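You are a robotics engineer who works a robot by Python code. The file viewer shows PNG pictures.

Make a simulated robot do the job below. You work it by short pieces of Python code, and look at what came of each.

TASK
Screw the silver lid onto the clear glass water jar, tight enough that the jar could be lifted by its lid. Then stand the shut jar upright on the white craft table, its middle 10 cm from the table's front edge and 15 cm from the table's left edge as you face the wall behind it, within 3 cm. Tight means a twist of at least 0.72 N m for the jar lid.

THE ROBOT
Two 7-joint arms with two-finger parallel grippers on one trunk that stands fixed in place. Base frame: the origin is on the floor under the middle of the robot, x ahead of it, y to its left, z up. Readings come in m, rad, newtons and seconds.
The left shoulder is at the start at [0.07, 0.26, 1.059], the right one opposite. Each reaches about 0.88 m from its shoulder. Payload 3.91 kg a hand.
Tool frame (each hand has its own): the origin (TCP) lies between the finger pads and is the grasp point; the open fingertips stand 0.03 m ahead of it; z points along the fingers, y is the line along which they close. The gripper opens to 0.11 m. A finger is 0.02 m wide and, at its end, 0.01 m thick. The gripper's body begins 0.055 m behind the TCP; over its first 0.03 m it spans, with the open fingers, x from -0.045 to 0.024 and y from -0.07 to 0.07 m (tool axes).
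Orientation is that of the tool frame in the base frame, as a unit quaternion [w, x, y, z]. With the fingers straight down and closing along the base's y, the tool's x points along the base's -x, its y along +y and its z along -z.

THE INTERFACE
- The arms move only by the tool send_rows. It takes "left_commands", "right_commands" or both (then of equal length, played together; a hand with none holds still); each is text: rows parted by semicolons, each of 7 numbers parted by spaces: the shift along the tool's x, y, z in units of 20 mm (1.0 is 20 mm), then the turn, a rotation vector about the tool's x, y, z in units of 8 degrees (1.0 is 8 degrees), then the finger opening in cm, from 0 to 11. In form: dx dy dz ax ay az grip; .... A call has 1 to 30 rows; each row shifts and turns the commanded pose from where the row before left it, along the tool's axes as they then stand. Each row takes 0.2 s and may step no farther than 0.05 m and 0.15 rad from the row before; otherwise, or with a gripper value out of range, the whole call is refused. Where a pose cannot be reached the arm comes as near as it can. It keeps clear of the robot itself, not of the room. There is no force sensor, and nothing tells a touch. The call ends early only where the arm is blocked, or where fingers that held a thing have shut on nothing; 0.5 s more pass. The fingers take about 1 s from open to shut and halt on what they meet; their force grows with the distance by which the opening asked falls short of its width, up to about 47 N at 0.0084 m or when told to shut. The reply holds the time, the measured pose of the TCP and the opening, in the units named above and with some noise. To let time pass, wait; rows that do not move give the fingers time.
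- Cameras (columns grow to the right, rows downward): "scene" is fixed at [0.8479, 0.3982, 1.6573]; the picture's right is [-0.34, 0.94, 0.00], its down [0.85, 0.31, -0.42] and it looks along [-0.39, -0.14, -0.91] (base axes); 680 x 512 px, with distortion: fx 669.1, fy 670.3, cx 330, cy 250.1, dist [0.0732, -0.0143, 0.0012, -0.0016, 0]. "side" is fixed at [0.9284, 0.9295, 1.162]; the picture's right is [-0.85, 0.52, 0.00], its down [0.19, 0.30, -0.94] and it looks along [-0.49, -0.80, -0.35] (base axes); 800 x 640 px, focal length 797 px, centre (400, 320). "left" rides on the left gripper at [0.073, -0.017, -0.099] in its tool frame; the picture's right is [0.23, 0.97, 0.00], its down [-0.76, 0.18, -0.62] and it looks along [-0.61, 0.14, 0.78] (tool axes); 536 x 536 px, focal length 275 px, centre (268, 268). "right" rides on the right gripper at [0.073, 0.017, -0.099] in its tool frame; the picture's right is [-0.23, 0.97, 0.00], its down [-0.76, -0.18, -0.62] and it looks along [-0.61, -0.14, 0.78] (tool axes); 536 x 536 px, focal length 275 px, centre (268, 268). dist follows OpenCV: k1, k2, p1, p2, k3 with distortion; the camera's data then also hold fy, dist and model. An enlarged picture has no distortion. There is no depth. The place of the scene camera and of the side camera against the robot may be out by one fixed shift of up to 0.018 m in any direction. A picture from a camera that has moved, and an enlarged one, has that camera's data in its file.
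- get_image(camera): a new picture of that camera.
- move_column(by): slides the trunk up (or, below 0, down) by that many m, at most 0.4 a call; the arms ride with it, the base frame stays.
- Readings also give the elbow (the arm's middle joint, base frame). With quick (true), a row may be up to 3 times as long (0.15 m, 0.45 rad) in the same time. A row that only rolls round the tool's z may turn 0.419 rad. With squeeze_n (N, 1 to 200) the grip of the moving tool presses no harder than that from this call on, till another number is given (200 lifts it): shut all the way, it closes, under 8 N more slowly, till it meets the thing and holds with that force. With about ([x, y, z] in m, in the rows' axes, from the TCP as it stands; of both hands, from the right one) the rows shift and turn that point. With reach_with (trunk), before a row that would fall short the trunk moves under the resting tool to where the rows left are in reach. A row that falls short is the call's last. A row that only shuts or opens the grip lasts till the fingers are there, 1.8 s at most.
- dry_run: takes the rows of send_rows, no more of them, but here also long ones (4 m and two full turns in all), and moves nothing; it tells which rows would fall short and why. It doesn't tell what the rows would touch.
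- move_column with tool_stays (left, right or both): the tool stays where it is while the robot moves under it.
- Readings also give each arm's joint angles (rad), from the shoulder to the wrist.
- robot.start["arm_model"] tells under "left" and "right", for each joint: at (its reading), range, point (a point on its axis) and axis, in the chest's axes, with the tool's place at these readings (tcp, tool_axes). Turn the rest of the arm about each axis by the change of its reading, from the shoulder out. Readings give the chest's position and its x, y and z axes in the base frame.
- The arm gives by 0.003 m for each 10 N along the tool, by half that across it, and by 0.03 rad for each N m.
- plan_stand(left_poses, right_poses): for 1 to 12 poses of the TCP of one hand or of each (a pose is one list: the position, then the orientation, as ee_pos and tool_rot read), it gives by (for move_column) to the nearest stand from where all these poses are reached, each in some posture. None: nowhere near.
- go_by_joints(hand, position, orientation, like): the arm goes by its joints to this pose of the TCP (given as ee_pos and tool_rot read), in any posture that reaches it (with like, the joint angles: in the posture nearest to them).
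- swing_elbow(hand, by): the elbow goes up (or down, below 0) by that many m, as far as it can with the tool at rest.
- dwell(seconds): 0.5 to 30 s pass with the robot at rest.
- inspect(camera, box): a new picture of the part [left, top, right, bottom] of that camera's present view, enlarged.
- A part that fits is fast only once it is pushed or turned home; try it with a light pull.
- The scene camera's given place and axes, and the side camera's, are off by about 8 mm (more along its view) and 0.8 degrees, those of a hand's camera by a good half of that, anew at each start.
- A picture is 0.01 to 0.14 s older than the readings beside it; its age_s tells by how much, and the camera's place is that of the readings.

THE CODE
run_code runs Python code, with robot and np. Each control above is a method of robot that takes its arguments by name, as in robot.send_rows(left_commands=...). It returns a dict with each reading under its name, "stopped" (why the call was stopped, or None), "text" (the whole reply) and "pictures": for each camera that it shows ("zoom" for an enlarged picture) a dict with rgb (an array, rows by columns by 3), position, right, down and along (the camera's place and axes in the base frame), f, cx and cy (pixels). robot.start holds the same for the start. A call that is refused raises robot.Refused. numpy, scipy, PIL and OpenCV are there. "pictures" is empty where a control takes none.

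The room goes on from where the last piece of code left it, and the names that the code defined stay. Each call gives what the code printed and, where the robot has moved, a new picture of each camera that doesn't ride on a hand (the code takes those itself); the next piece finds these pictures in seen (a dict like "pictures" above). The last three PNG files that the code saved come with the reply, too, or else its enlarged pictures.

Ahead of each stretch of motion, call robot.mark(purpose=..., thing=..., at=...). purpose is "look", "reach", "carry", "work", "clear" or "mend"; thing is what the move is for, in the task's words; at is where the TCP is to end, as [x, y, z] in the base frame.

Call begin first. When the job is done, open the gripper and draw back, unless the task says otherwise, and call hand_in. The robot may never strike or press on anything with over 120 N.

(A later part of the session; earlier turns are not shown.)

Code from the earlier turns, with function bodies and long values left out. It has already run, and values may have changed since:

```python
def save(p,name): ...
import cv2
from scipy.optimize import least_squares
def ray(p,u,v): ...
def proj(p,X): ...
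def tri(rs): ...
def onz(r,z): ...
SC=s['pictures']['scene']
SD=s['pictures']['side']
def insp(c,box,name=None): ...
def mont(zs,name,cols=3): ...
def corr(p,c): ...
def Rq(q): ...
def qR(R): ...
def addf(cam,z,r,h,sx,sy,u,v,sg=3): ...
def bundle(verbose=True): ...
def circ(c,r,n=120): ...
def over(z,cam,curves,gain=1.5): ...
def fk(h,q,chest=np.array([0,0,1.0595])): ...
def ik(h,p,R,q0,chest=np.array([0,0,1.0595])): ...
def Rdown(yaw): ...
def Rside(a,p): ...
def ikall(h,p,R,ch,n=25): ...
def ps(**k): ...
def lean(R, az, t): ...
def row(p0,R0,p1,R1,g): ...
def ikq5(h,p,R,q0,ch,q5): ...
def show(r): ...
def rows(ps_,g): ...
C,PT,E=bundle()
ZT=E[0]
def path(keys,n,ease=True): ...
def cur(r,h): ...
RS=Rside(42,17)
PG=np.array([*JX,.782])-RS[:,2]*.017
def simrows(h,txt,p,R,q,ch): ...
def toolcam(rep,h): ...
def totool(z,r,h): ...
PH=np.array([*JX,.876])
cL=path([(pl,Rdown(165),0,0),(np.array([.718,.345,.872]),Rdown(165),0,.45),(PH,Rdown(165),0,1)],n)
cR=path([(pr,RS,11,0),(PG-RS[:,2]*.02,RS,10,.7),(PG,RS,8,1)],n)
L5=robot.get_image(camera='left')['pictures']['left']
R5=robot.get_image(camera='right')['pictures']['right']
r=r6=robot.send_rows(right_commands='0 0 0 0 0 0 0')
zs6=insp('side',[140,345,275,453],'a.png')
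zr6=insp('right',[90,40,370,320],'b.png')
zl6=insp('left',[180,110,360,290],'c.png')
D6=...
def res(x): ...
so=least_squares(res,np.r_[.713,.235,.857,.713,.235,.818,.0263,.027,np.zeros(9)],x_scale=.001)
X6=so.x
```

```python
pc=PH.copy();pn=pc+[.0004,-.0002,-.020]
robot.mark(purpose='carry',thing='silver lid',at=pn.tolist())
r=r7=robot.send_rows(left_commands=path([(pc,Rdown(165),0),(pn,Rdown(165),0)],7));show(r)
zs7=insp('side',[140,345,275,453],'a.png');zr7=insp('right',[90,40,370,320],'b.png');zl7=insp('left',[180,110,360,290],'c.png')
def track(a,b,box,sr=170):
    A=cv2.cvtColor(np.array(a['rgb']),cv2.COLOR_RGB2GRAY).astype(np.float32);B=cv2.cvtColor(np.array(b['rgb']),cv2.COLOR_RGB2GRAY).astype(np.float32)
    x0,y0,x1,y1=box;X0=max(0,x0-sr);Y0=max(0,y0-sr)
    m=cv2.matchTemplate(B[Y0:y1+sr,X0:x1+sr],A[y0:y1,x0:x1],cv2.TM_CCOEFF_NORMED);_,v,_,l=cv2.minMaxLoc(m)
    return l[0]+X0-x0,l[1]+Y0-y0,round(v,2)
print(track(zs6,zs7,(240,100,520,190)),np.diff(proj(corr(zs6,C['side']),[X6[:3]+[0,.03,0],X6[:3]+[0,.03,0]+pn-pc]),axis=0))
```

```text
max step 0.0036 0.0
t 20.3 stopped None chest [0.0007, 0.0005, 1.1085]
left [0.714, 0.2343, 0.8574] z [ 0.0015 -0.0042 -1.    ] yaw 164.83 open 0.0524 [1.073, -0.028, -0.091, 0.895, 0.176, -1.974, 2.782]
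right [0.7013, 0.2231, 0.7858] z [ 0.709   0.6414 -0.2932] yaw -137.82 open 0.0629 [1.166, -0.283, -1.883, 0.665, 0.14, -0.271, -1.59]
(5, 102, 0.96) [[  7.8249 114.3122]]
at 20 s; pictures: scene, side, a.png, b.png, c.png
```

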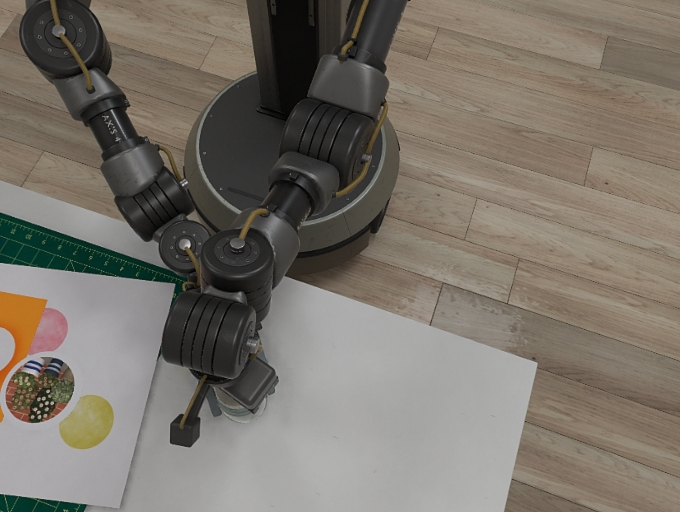

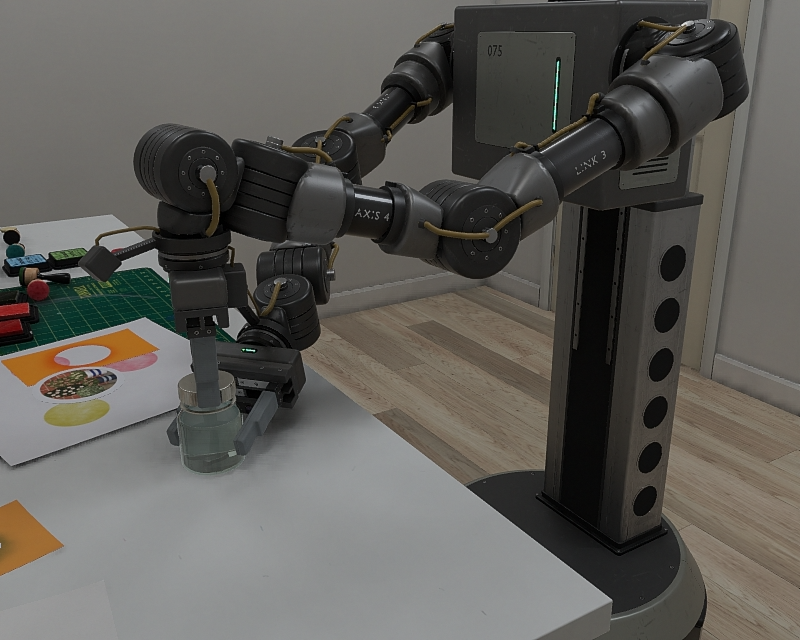

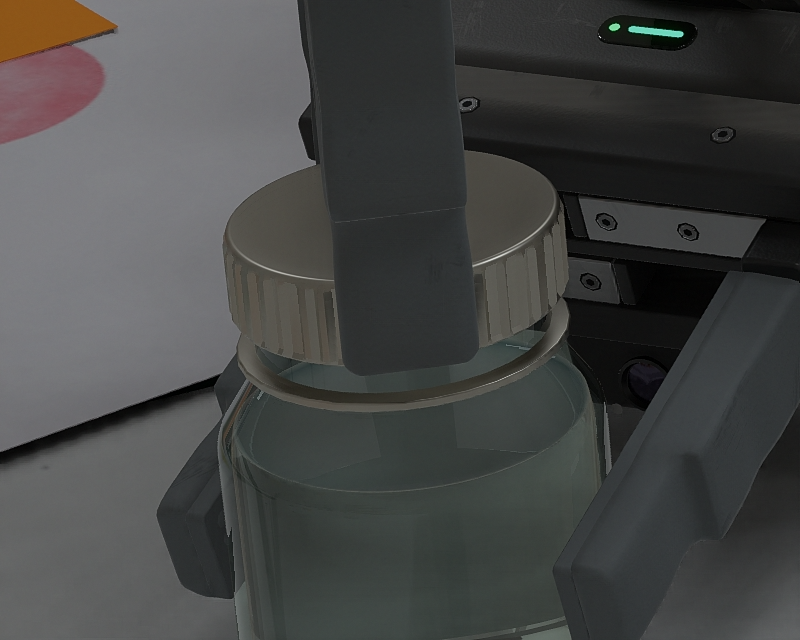

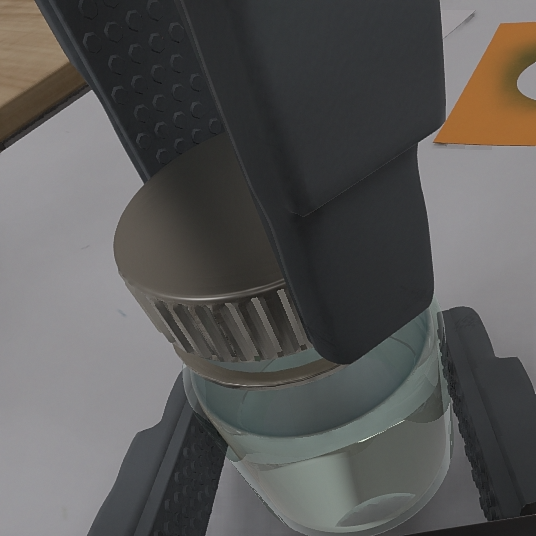

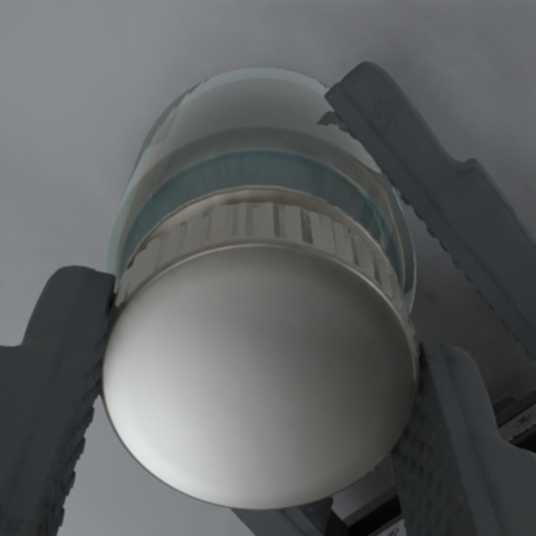

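```python
def turn(degs,dz_per_deg):
    return ';'.join('0 0 %.4f 0 0 %.4f 0'%(d*dz_per_deg/.02,d/8) for d in degs)
YAW=164.83
def rep_(r):
    show(r);R=Rq(r['left_tool_rot']);y=np.degrees(np.arctan2(-R[0,1],R[1,1]));print('lag deg',((y-YAW+180)%360-180).round(2))
degs=[6,12,16,18,18,18,18,18,18,16,12,10];print(sum(degs))
c=turn(degs,.0035/360)
print(robot.dry_run(left_commands=c)['text'])
robot.mark(purpose='work',thing='silver lid',at=[float(pn[0]),float(pn[1]),.853])
r=r8=robot.send_rows(left_commands=c);YAW-=sum(degs);rep_(r)
zs8=insp('side',[140,345,275,453],'a.png');zr8=insp('right',[90,40,370,320],'b.png');zl8=insp('left',[180,110,360,290],'c.png')
print(track(zs7,zs8,(225,190,320,280)),track(zs7,zs8,(340,200,470,375)))
```

```text
180
every row is in reach
t 23.2 stopped None chest [-0.0008, 0.0, 1.1081]
left [0.7126, 0.2334, 0.8561] z [ 0.0025  0.0037 -1.    ] yaw -15.29 open 0.0524 [1.248, 0.0, 0.304, 0.494, -1.1, -1.897, 0.709]
right [0.701, 0.223, 0.7858] z [ 0.7113  0.6398 -0.291 ] yaw -138.02 open 0.0629 [1.168, -0.281, -1.881, 0.672, 0.14, -0.276, -1.59]
lag deg -0.12
(3, 10, 0.99) (6, 9, 0.87)
at 23 s; pictures: scene, side, a.png, b.png, c.png
```

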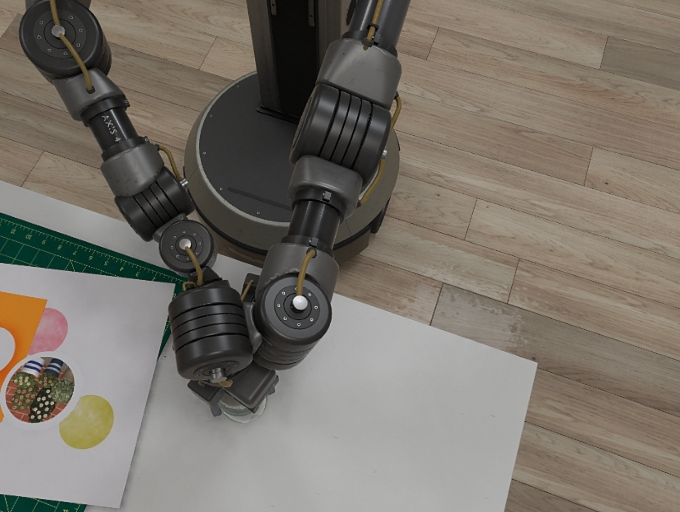

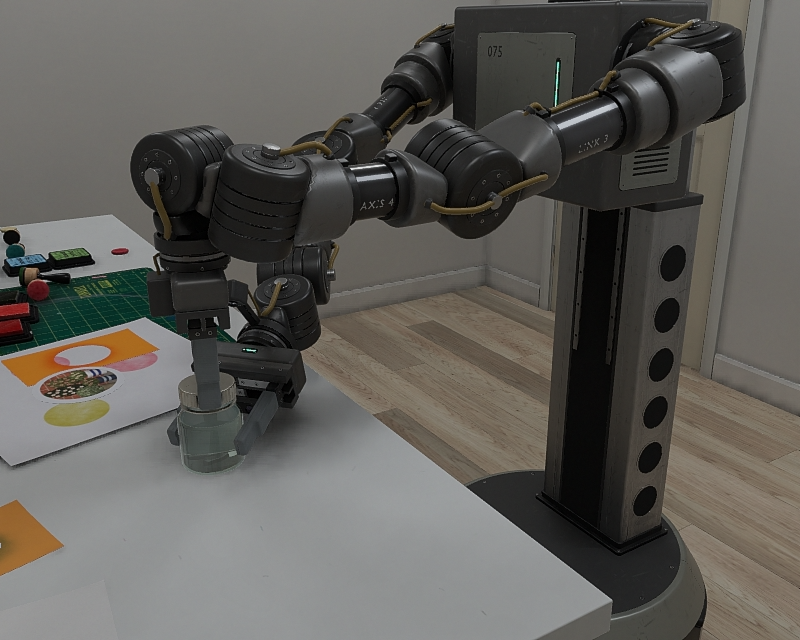

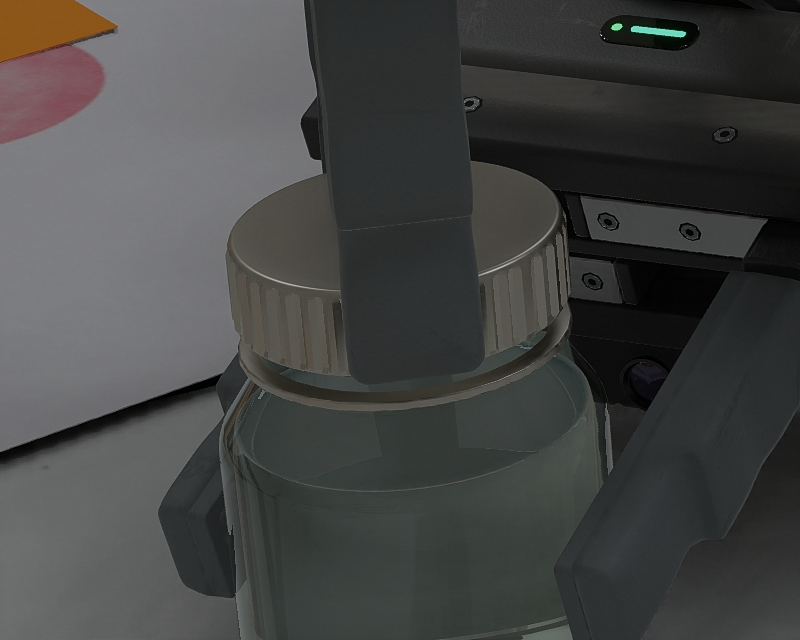

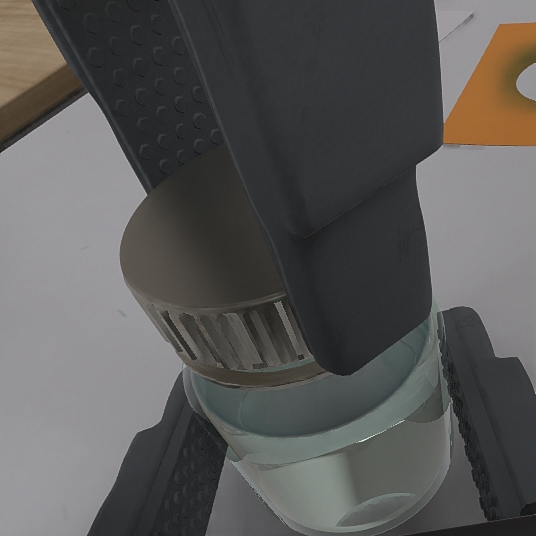

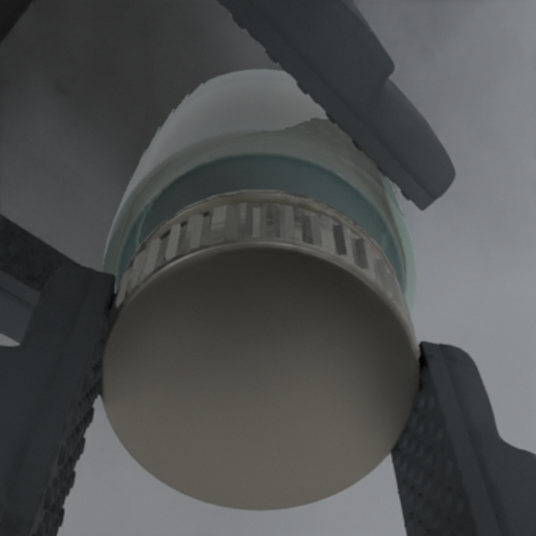

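```python
def lag(r):
    R=Rq(r['left_tool_rot']);y=np.degrees(np.arctan2(-R[0,1],R[1,1]));return (y-YAW+180)%360-180
degs=[10,16,18,18,16,12]
print(robot.dry_run(left_commands=turn([18]*11,.0035/360))['text'])
r=r9=robot.send_rows(left_commands=turn(degs,.0035/360),squeeze_n=32);YAW-=sum(degs);rep_(r)
zs9=insp('side',[140,345,275,453],'a.png');zr9=insp('right',[90,40,370,320],'b.png');zl9=insp('left',[180,110,360,290],'c.png')
```

```text
every row is in reach
t 24.9 stopped None chest [-0.0019, -0.0009, 1.1096]
left [0.7131, 0.235, 0.8548] z [ 0.0012 -0.0016 -1.    ] yaw -103.56 open 0.0535 [1.37, 0.066, 0.075, 0.225, -1.182, -1.634, -0.707]
right [0.701, 0.2232, 0.7858] z [ 0.7256  0.6232 -0.2918] yaw -139.30 open 0.0629 [1.162, -0.288, -1.878, 0.668, 0.14, -0.304, -1.59]
lag deg 1.61
at 25 s; pictures: scene, side, a.png, b.png, c.png
```

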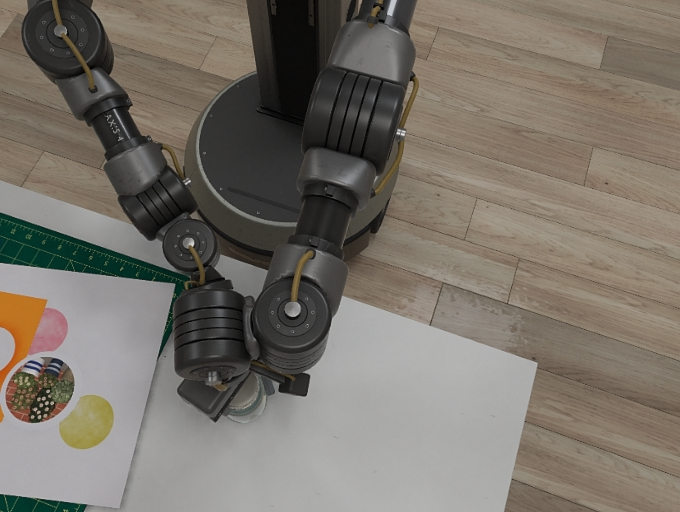

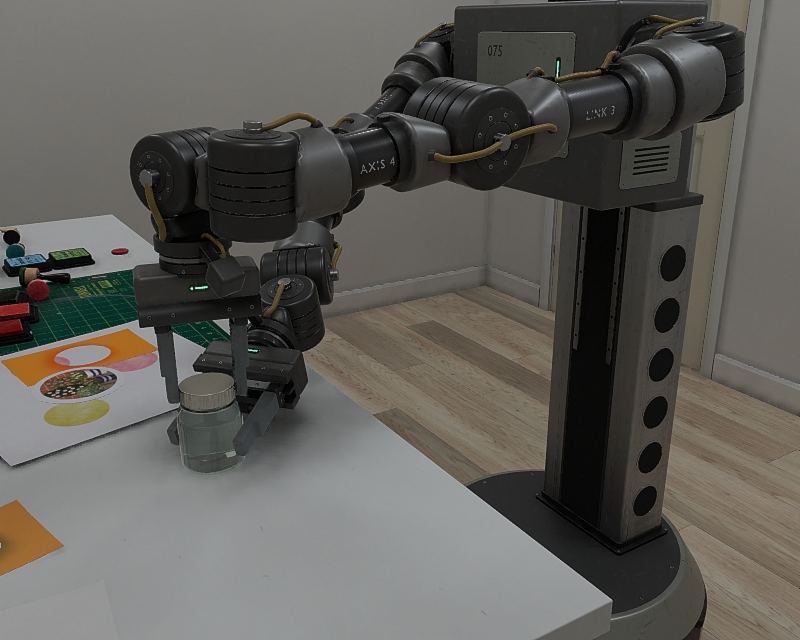

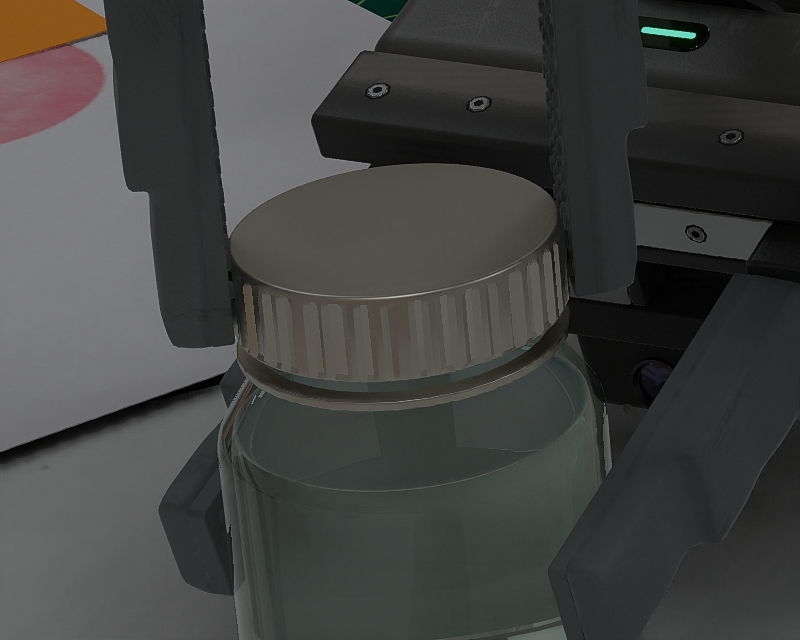

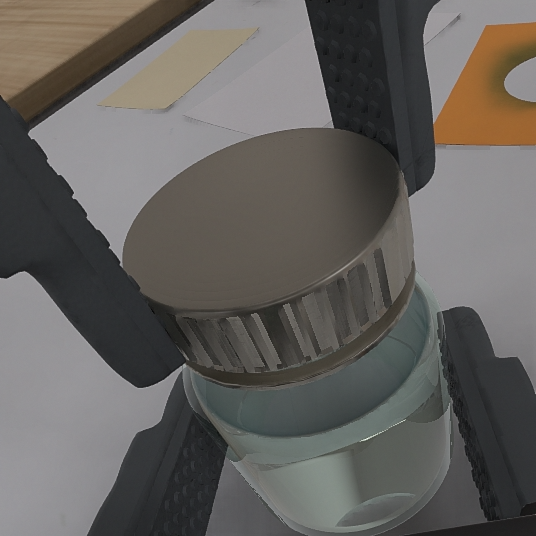

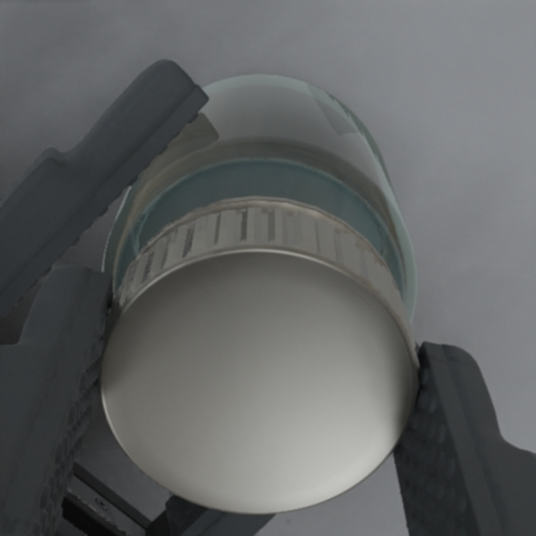

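```python
degs=[0.5,1,1.5,2,1.5,1]
r=r10=robot.send_rows(left_commands=turn(degs,0),squeeze_n=44);YAW-=sum(degs);rep_(r)
zs10=insp('side',[140,345,275,453],'a.png');zr10=insp('right',[90,40,370,320]);zl10=insp('left',[180,110,360,290])
mont([zr9,zr10,zl9,zl10],'b.png',2)
```

```text
t 26.6 stopped None chest [-0.0021, -0.0008, 1.1096]
left [0.7132, 0.2345, 0.8546] z [ 0.0023 -0.0033 -1.    ] yaw -110.62 open 0.0531 [1.374, 0.066, 0.065, 0.218, -1.18, -1.623, -0.829]
right [0.701, 0.2231, 0.7858] z [ 0.7314  0.6153 -0.294 ] yaw -139.90 open 0.0629 [1.161, -0.29, -1.876, 0.668, 0.14, -0.314, -1.588]
lag deg 2.05
at 27 s; pictures: scene, side, a.png, b.png
```

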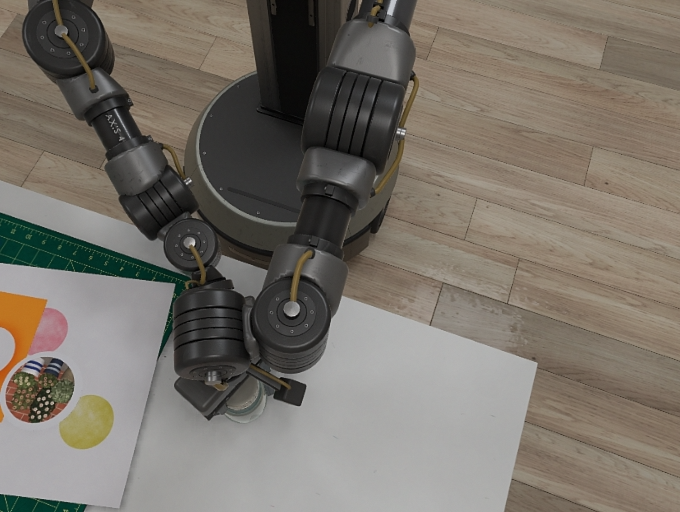

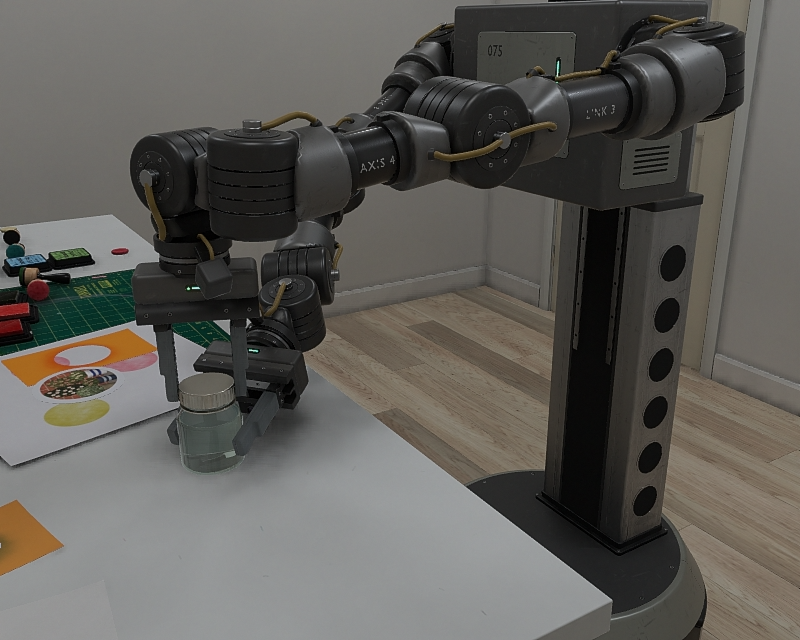

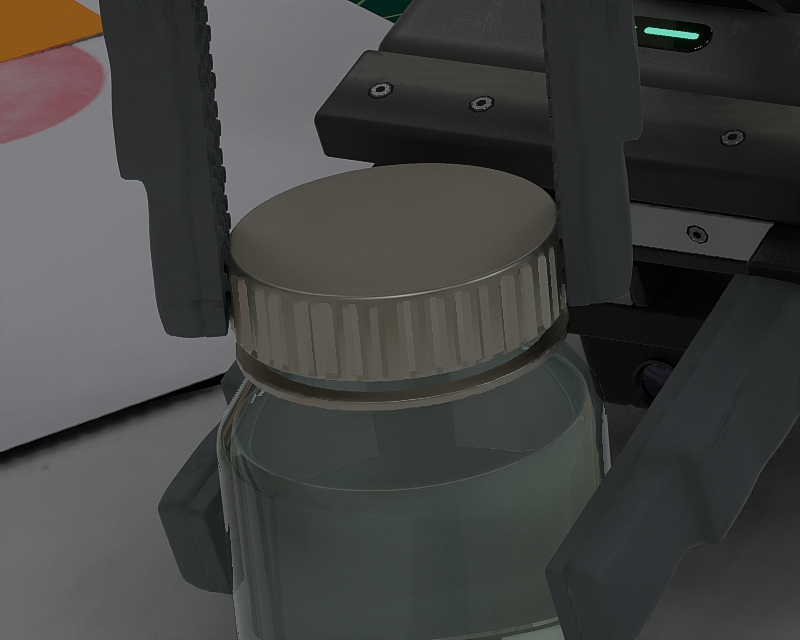

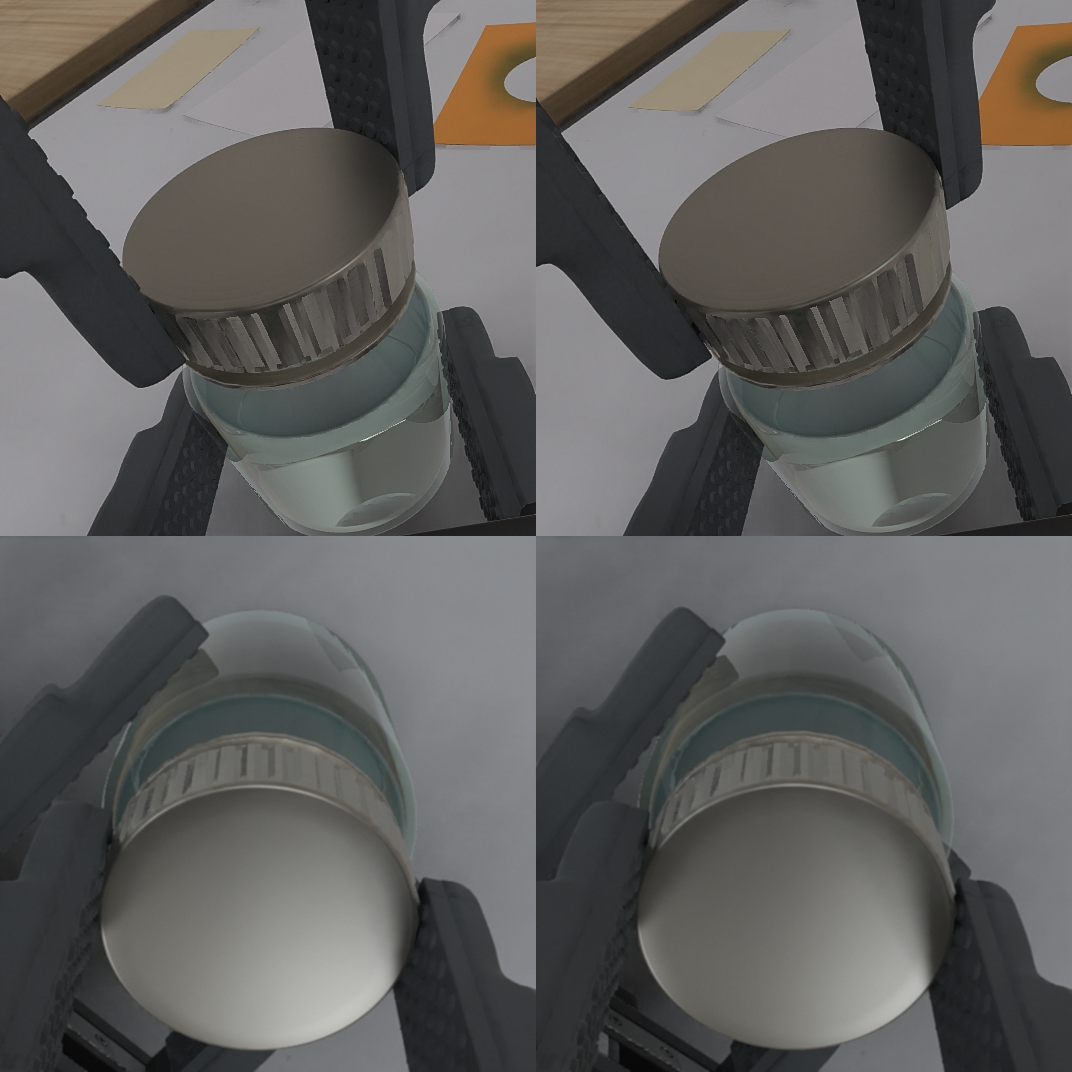

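```python
sc=corr(SC,C['scene']);print([onz(ray(sc,*p),ZT) for p in((0,181),(537,363),(504,511))],PT['corner'])
GX=np.array([.6265,.4497])
pl,Rl=cur(r10,'left');Rc=Rdown(YAW)
for up in(0,.03,.06,.09,.12,.15,.18):
    d=np.array([0,0,-up])
    W=[(pl,Rc),(pl+d+[0,0,.001],Rc),(pl+d+[0,0,.025],Rc),(np.array([*GX,.88])+d,Rc),(np.array([*GX,.854])+d,Rc),(np.array([*GX,.93])+d,Rc)]
    print(up,robot.dry_run(left_commands=rows(W,0))['text'][:260])
```

```text
[array([ 0.5267, -0.2529,  0.7505]), array([0.5275, 0.5984, 0.7505]), array([0.7296, 0.599 , 0.7505])] [0.5266 0.5998 0.7494]
0 left hand would fall short: row 3, 4, 5 (row 3: joint 4, 5 at its end (1 is at the shoulder); short by 0.18 m and 0.0 rad; another posture of the arm reaches the last pose; with reach_with the robot looks for a place from which the rows are in reach)
0.03 left hand would fall short: row 3, 4, 5 (row 3: joint 5, 6 at its end (1 is at the shoulder); short by 0.164 m and 0.0 rad; another posture of the arm reaches the last pose; with reach_with the robot looks for a place from which the rows are in reach)
0.06 left hand would fall short: row 3, 4, 5 (row 3: joint 5, 6 at its end (1 is at the shoulder); short by 0.14 m and 0.0 rad; another posture of the arm reaches the last pose; with reach_with the robot looks for a place from which the rows are in reach)
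0.09 left hand would fall short: row 3, 5 (row 3: joint 6 at its end (1 is at the shoulder); short by 0.023 m and 0.017 rad; another posture of the arm reaches the last pose; with reach_with the robot looks for a place from which the rows are in reach)
0.12 left hand would fall short: row 5 (row 5: joint 6 at its end (1 is at the shoulder); short by 0.026 m and 0.0 rad; another posture of the arm reaches the last pose; with reach_with the robot looks for a place from which the rows are in reach)
0.15 every row is in reach
0.18 every row is in reach
at 27 s; pictures: scene, side
```

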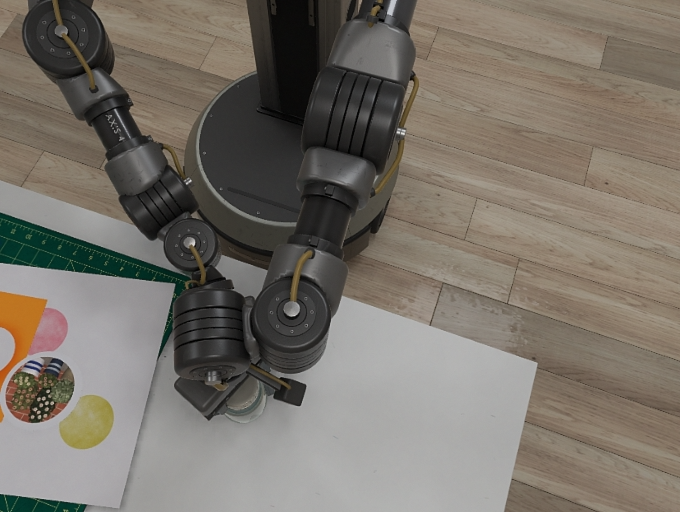

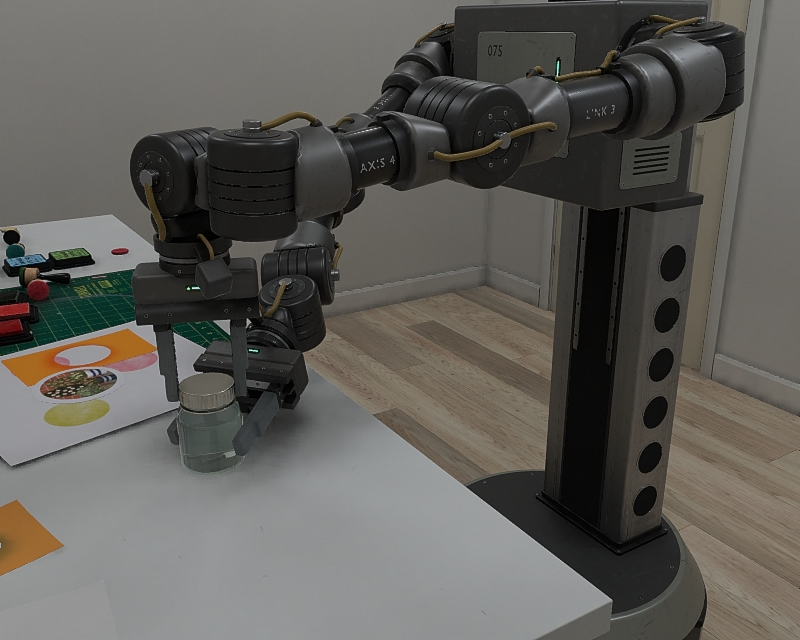

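```python
PB=np.array([.55,.03,.85])
n=12
cR='0 0 0 0 0 0 9;'+path([(PG,RS,9,0),(PG-RS[:,2]*.08,RS,11,.4),(PB,RS,11,1)],n)
PLc=pn+[0,0,-.0035*270/360];print(PLc)
PU=PLc+[-.004,.012,.027]
cL='0 0 0 0 0 0 0;'+path([(PLc,Rc,0,0),(PLc,Rc,0,.35),(PLc+[0,0,.012],Rc,0,.7),(PU,Rc,0,1)],n)
t=robot.dry_run(left_commands=cL,right_commands=cR)['text'];print(t)
if t.startswith('every'):
    robot.mark(purpose='clear',thing='clear glass water jar',at=PB.tolist())
    r=r11=robot.send_rows(left_commands=cL,right_commands=cR);rep_(r)
    zs11=insp('side',[120,320,320,480],'a.png');zl11=insp('left',[180,110,360,290]);mont([zl10,zl11],'b.png',2)
```

```text
max step 0.0285 0.0
[0.7141 0.2343 0.8534]
max step 0.0055 0.0
every row is in reach
t 30.2 stopped None chest [0.0003, 0.0001, 1.1091]
left [0.7103, 0.2474, 0.8805] z [ 0.0039 -0.0022 -1.    ] yaw -112.68 open 0.0531 [1.435, 0.089, 0.096, 0.164, -1.281, -1.656, -0.787]
right [0.5519, 0.0299, 0.8476] z [ 0.7123  0.6381 -0.2925] yaw -138.06 open 0.1097 [1.304, 0.394, -2.011, 1.962, 0.449, -0.84, -1.89]
lag deg -0.01
at 30 s; pictures: scene, side, a.png, b.png
```

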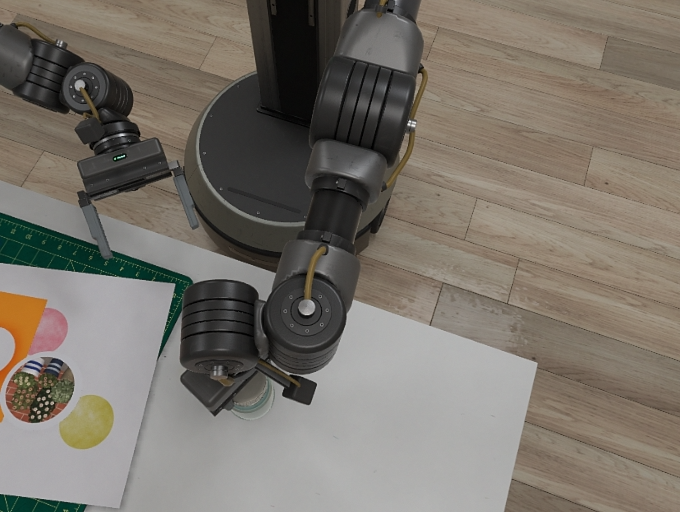

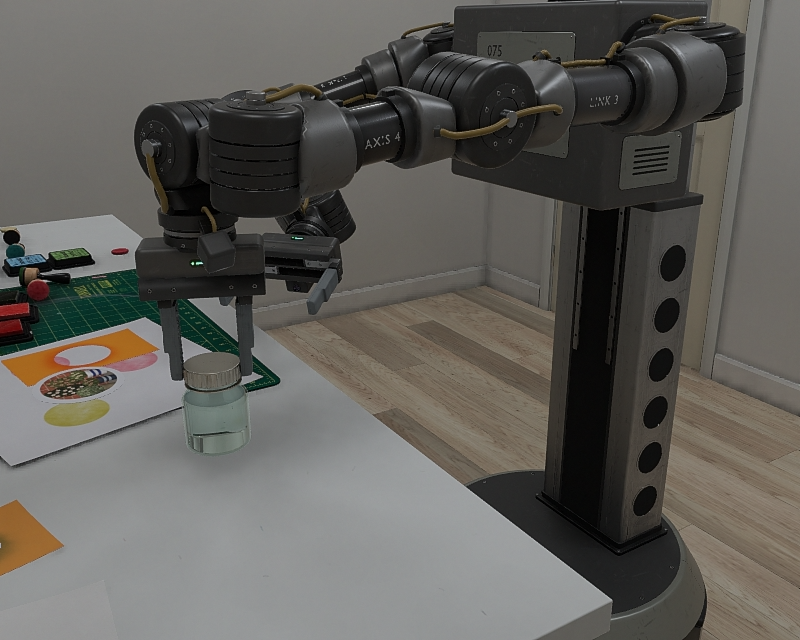

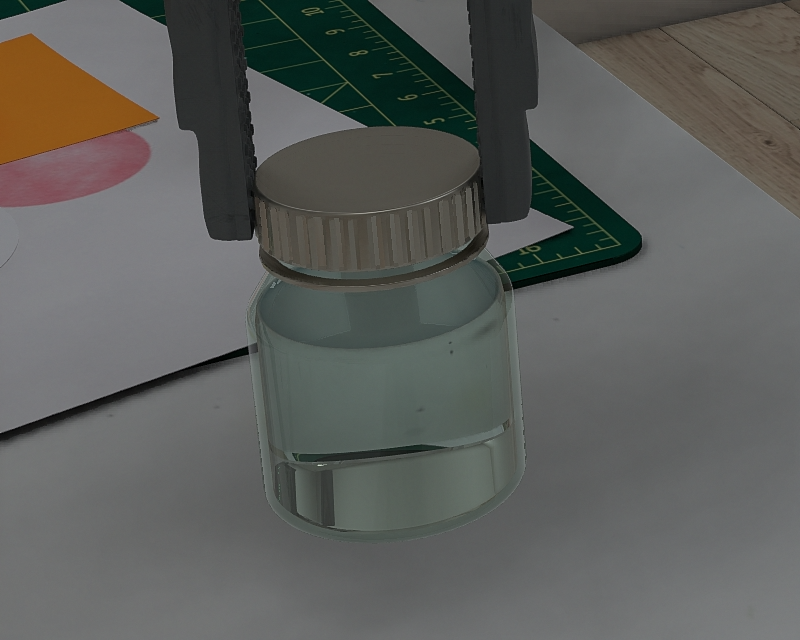

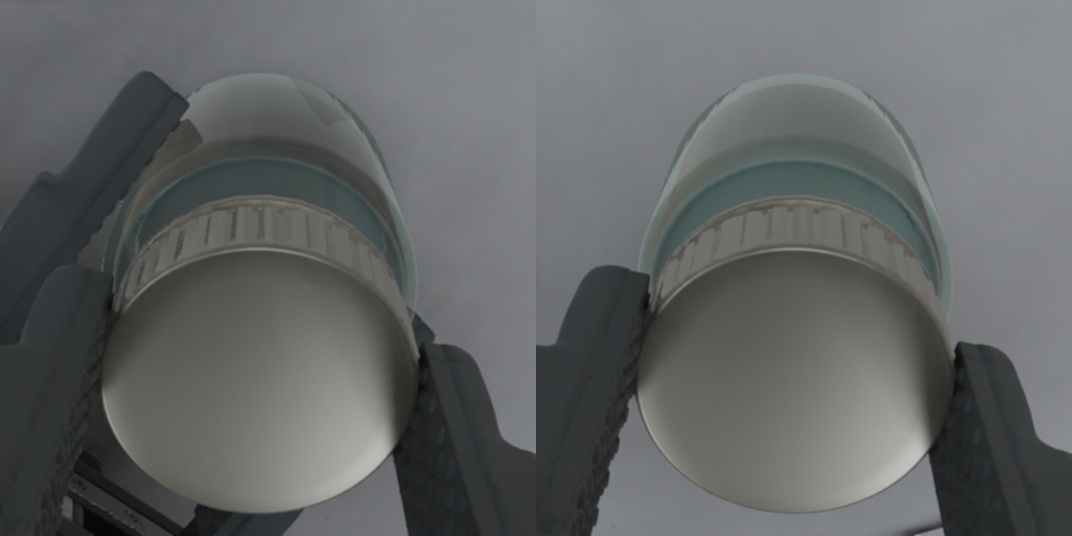

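```python
PGO=np.array([*GX,.8538])
robot.mark(purpose='carry',thing='shut jar',at=PGO.tolist())
r=r12=robot.move_column(by=0.15,tool_stays='left');rep_(r)
pl,Rl=cur(r,'left')
cL=path([(pl,Rc,0,0),(np.array([GX[0]+.003,GX[1]-.008,.874]),Rc,0,.72),(PGO,Rc,0,1)],18)
print(robot.dry_run(left_commands=cL+';0 0 -4 0 0 0 9')['text'])
```

```text
t 33.0 stopped None chest [0.0007, 0.0004, 1.2586]
left [0.71, 0.2472, 0.8801] z [ 0.0039 -0.0022 -1.    ] yaw -112.68 open 0.0531 [1.164, 0.08, -0.098, 0.304, -0.857, -1.407, -1.148]
right [0.551, 0.0318, 0.9963] z [ 0.7131  0.6368 -0.2931] yaw -138.18 open 0.1097 [1.309, 0.394, -2.016, 1.962, 0.45, -0.84, -1.885]
lag deg -0.01
max step 0.0231 0.0
every row is in reach
at 33 s; pictures: scene, side
```

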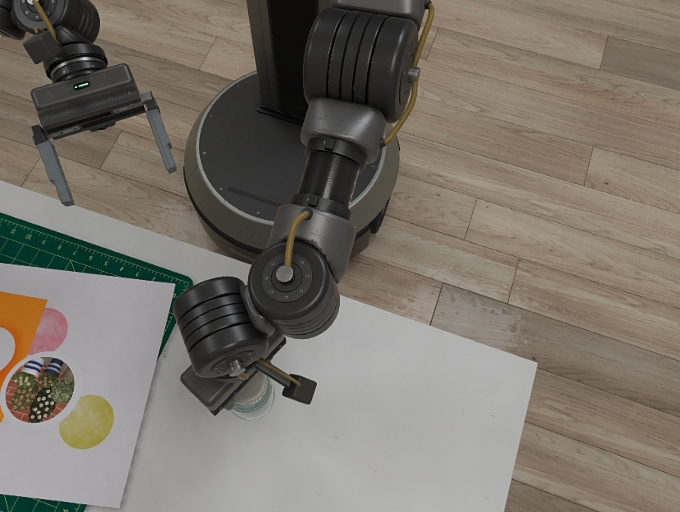

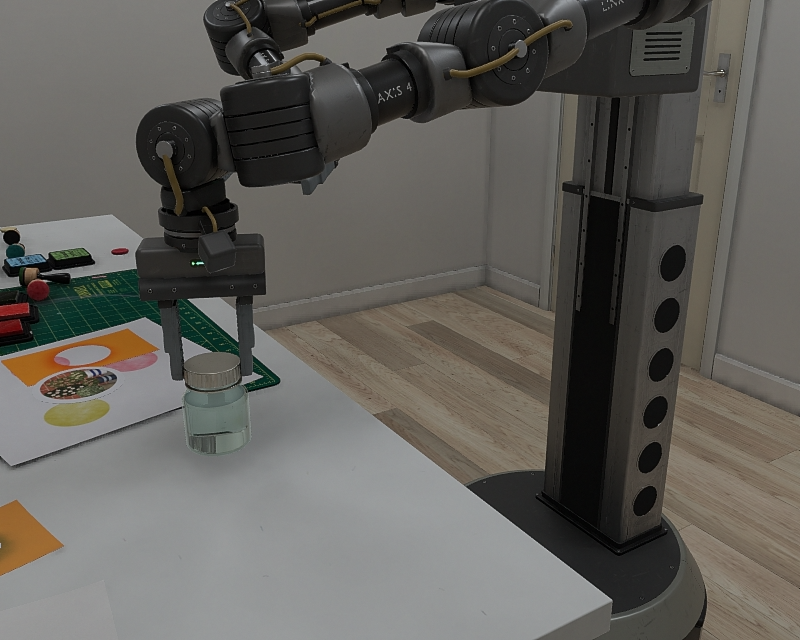

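```python
r=r13=robot.send_rows(left_commands=cL);rep_(r)
u,v=proj(corr(SD,C['side']),[*GX,.80])[0]
zs13=insp('side',[int(u-100),int(v-80),int(u+100),int(v+80)]);zl13=insp('left',[180,110,360,290])
mont([over(zs13,'side',[circ([*GX,ZT+.002],.0315,50),circ([*GX,.8175],.0272,50)])],'a.png',1);mont([zl11,zl13],'b.png',2)
```

```text
t 36.9 stopped None chest [-0.0005, -0.0003, 1.2586]
left [0.6259, 0.449, 0.8548] z [ 0.0039 -0.0022 -1.    ] yaw -112.68 open 0.0531 [0.929, 0.372, 0.283, 0.597, -1.353, -1.581, -1.075]
right [0.5514, 0.0305, 0.9983] z [ 0.7123  0.6381 -0.2925] yaw -138.06 open 0.1097 [1.307, 0.394, -2.016, 1.96, 0.452, -0.84, -1.887]
lag deg -0.01
at 37 s; pictures: scene, side, a.png, b.png
```

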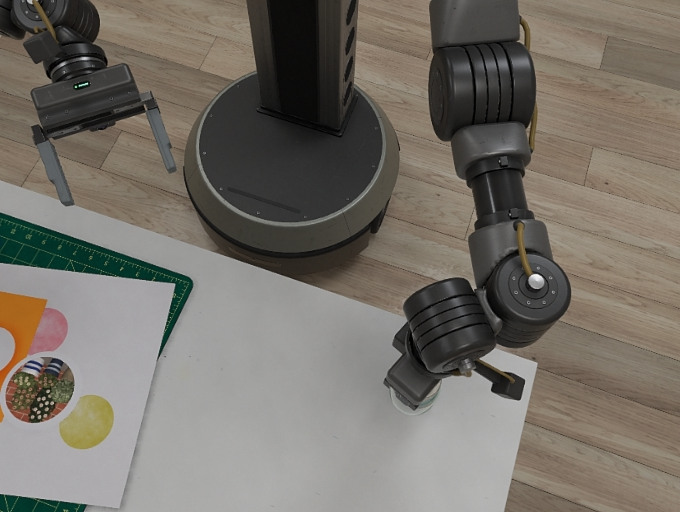

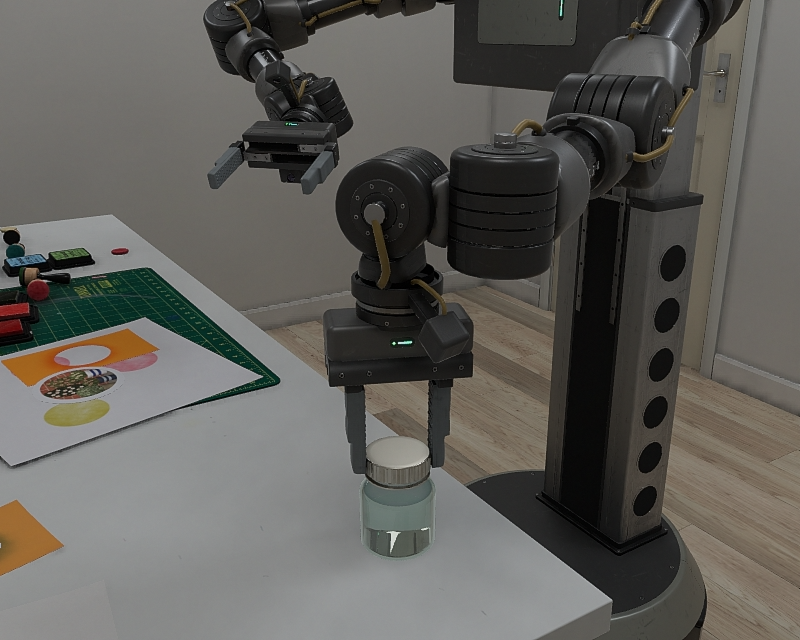

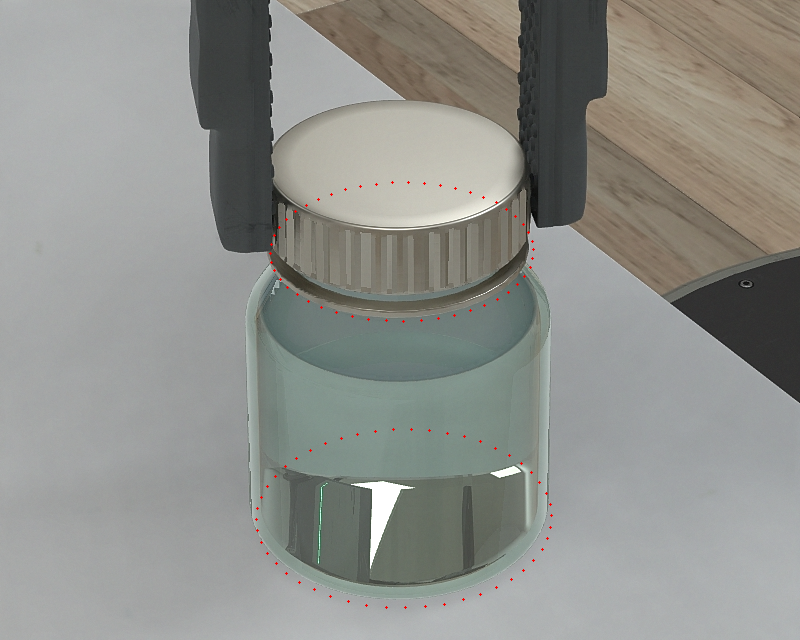

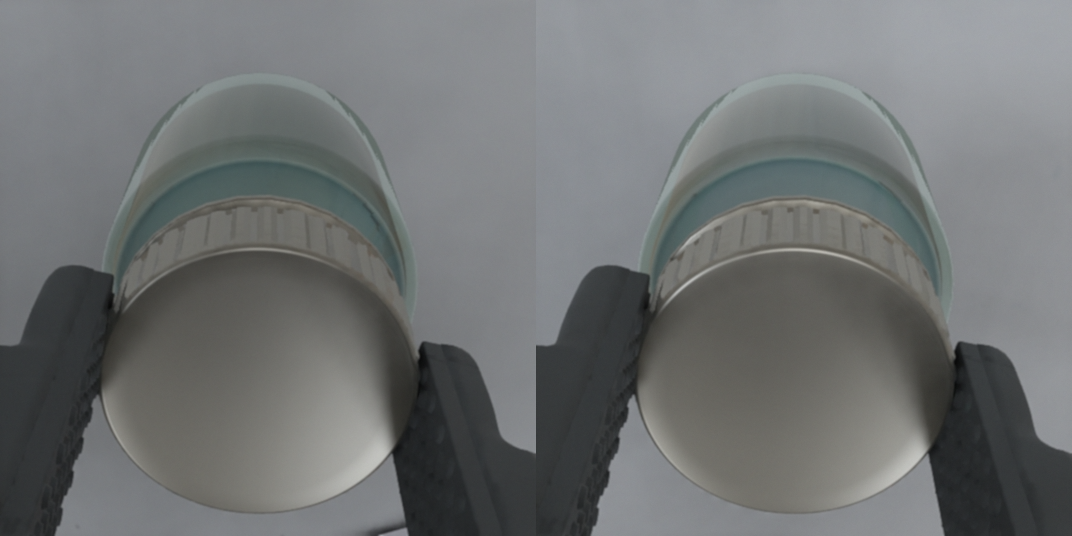

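```python
c='0 0 0.05 0 0 0 0;0 0 0 0 0 0 8.5;'+';'.join('0 0 %.2f 0 0 0 %.1f'%(-d,g) for d,g in zip([.3,.6,.8,.9,.8,.5,.2],[9,9.5,10,10.5,11,11,11]))
print(robot.dry_run(left_commands=c)['text'])
robot.mark(purpose='clear',thing='shut jar',at=[float(GX[0]),float(GX[1]),.935])
r=r14=robot.send_rows(left_commands=c);rep_(r)
zs14=insp('side',[int(u-100),int(v-80),int(u+100),int(v+80)])
u2,v2=proj(corr(SC,C['scene']),[*GX,.79])[0]
zc14=insp('scene',[int(u2-60),int(v2-45),int(u2+60),int(v2+45)]);L14=robot.get_image(camera='left')['pictures']['left']
cv_=[circ([*GX,ZT+.003],.0315,50),circ([*GX,.8368],.0265,50)]
edge=[np.linspace([GX[0]-.1,.2,ZT],[GX[0]-.1,GX[1]+.15,ZT],40),np.linspace([.85,GX[1]+.15,ZT],[GX[0]-.1,GX[1]+.15,ZT],40)]
mont([over(zs14,'side',cv_),over(zc14,'scene',cv_),over(L14,'left',cv_+edge,1),over(robot.get_image(camera='scene')['pictures']['scene'],'scene',edge,1)],'a.png',2)
print(track(zs13,zs14,(290,200,510,320),30))
```

```text
left hand would fall short: row 7, 8 (row 7: joint 5, 6 at its end (1 is at the shoulder); short by 0.017 m and 0.0 rad; another posture of the arm reaches the last pose; with reach_with the robot looks for a place from which the rows are in reach)
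t 39.1 stopped None chest [-0.0005, -0.0002, 1.2593]
left [0.6283, 0.4475, 0.904] z [-0.0011  0.0017 -1.    ] yaw -112.43 open 0.1099 [0.981, 0.255, 0.684, 0.686, -1.454, -2.005, -1.122]
right [0.5512, 0.0307, 0.9984] z [ 0.7108  0.6384 -0.2954] yaw -137.98 open 0.1097 [1.306, 0.393, -2.018, 1.958, 0.454, -0.838, -1.89]
lag deg 0.24
(0, 0, 0.95)
at 39 s; pictures: scene, side, a.png
```

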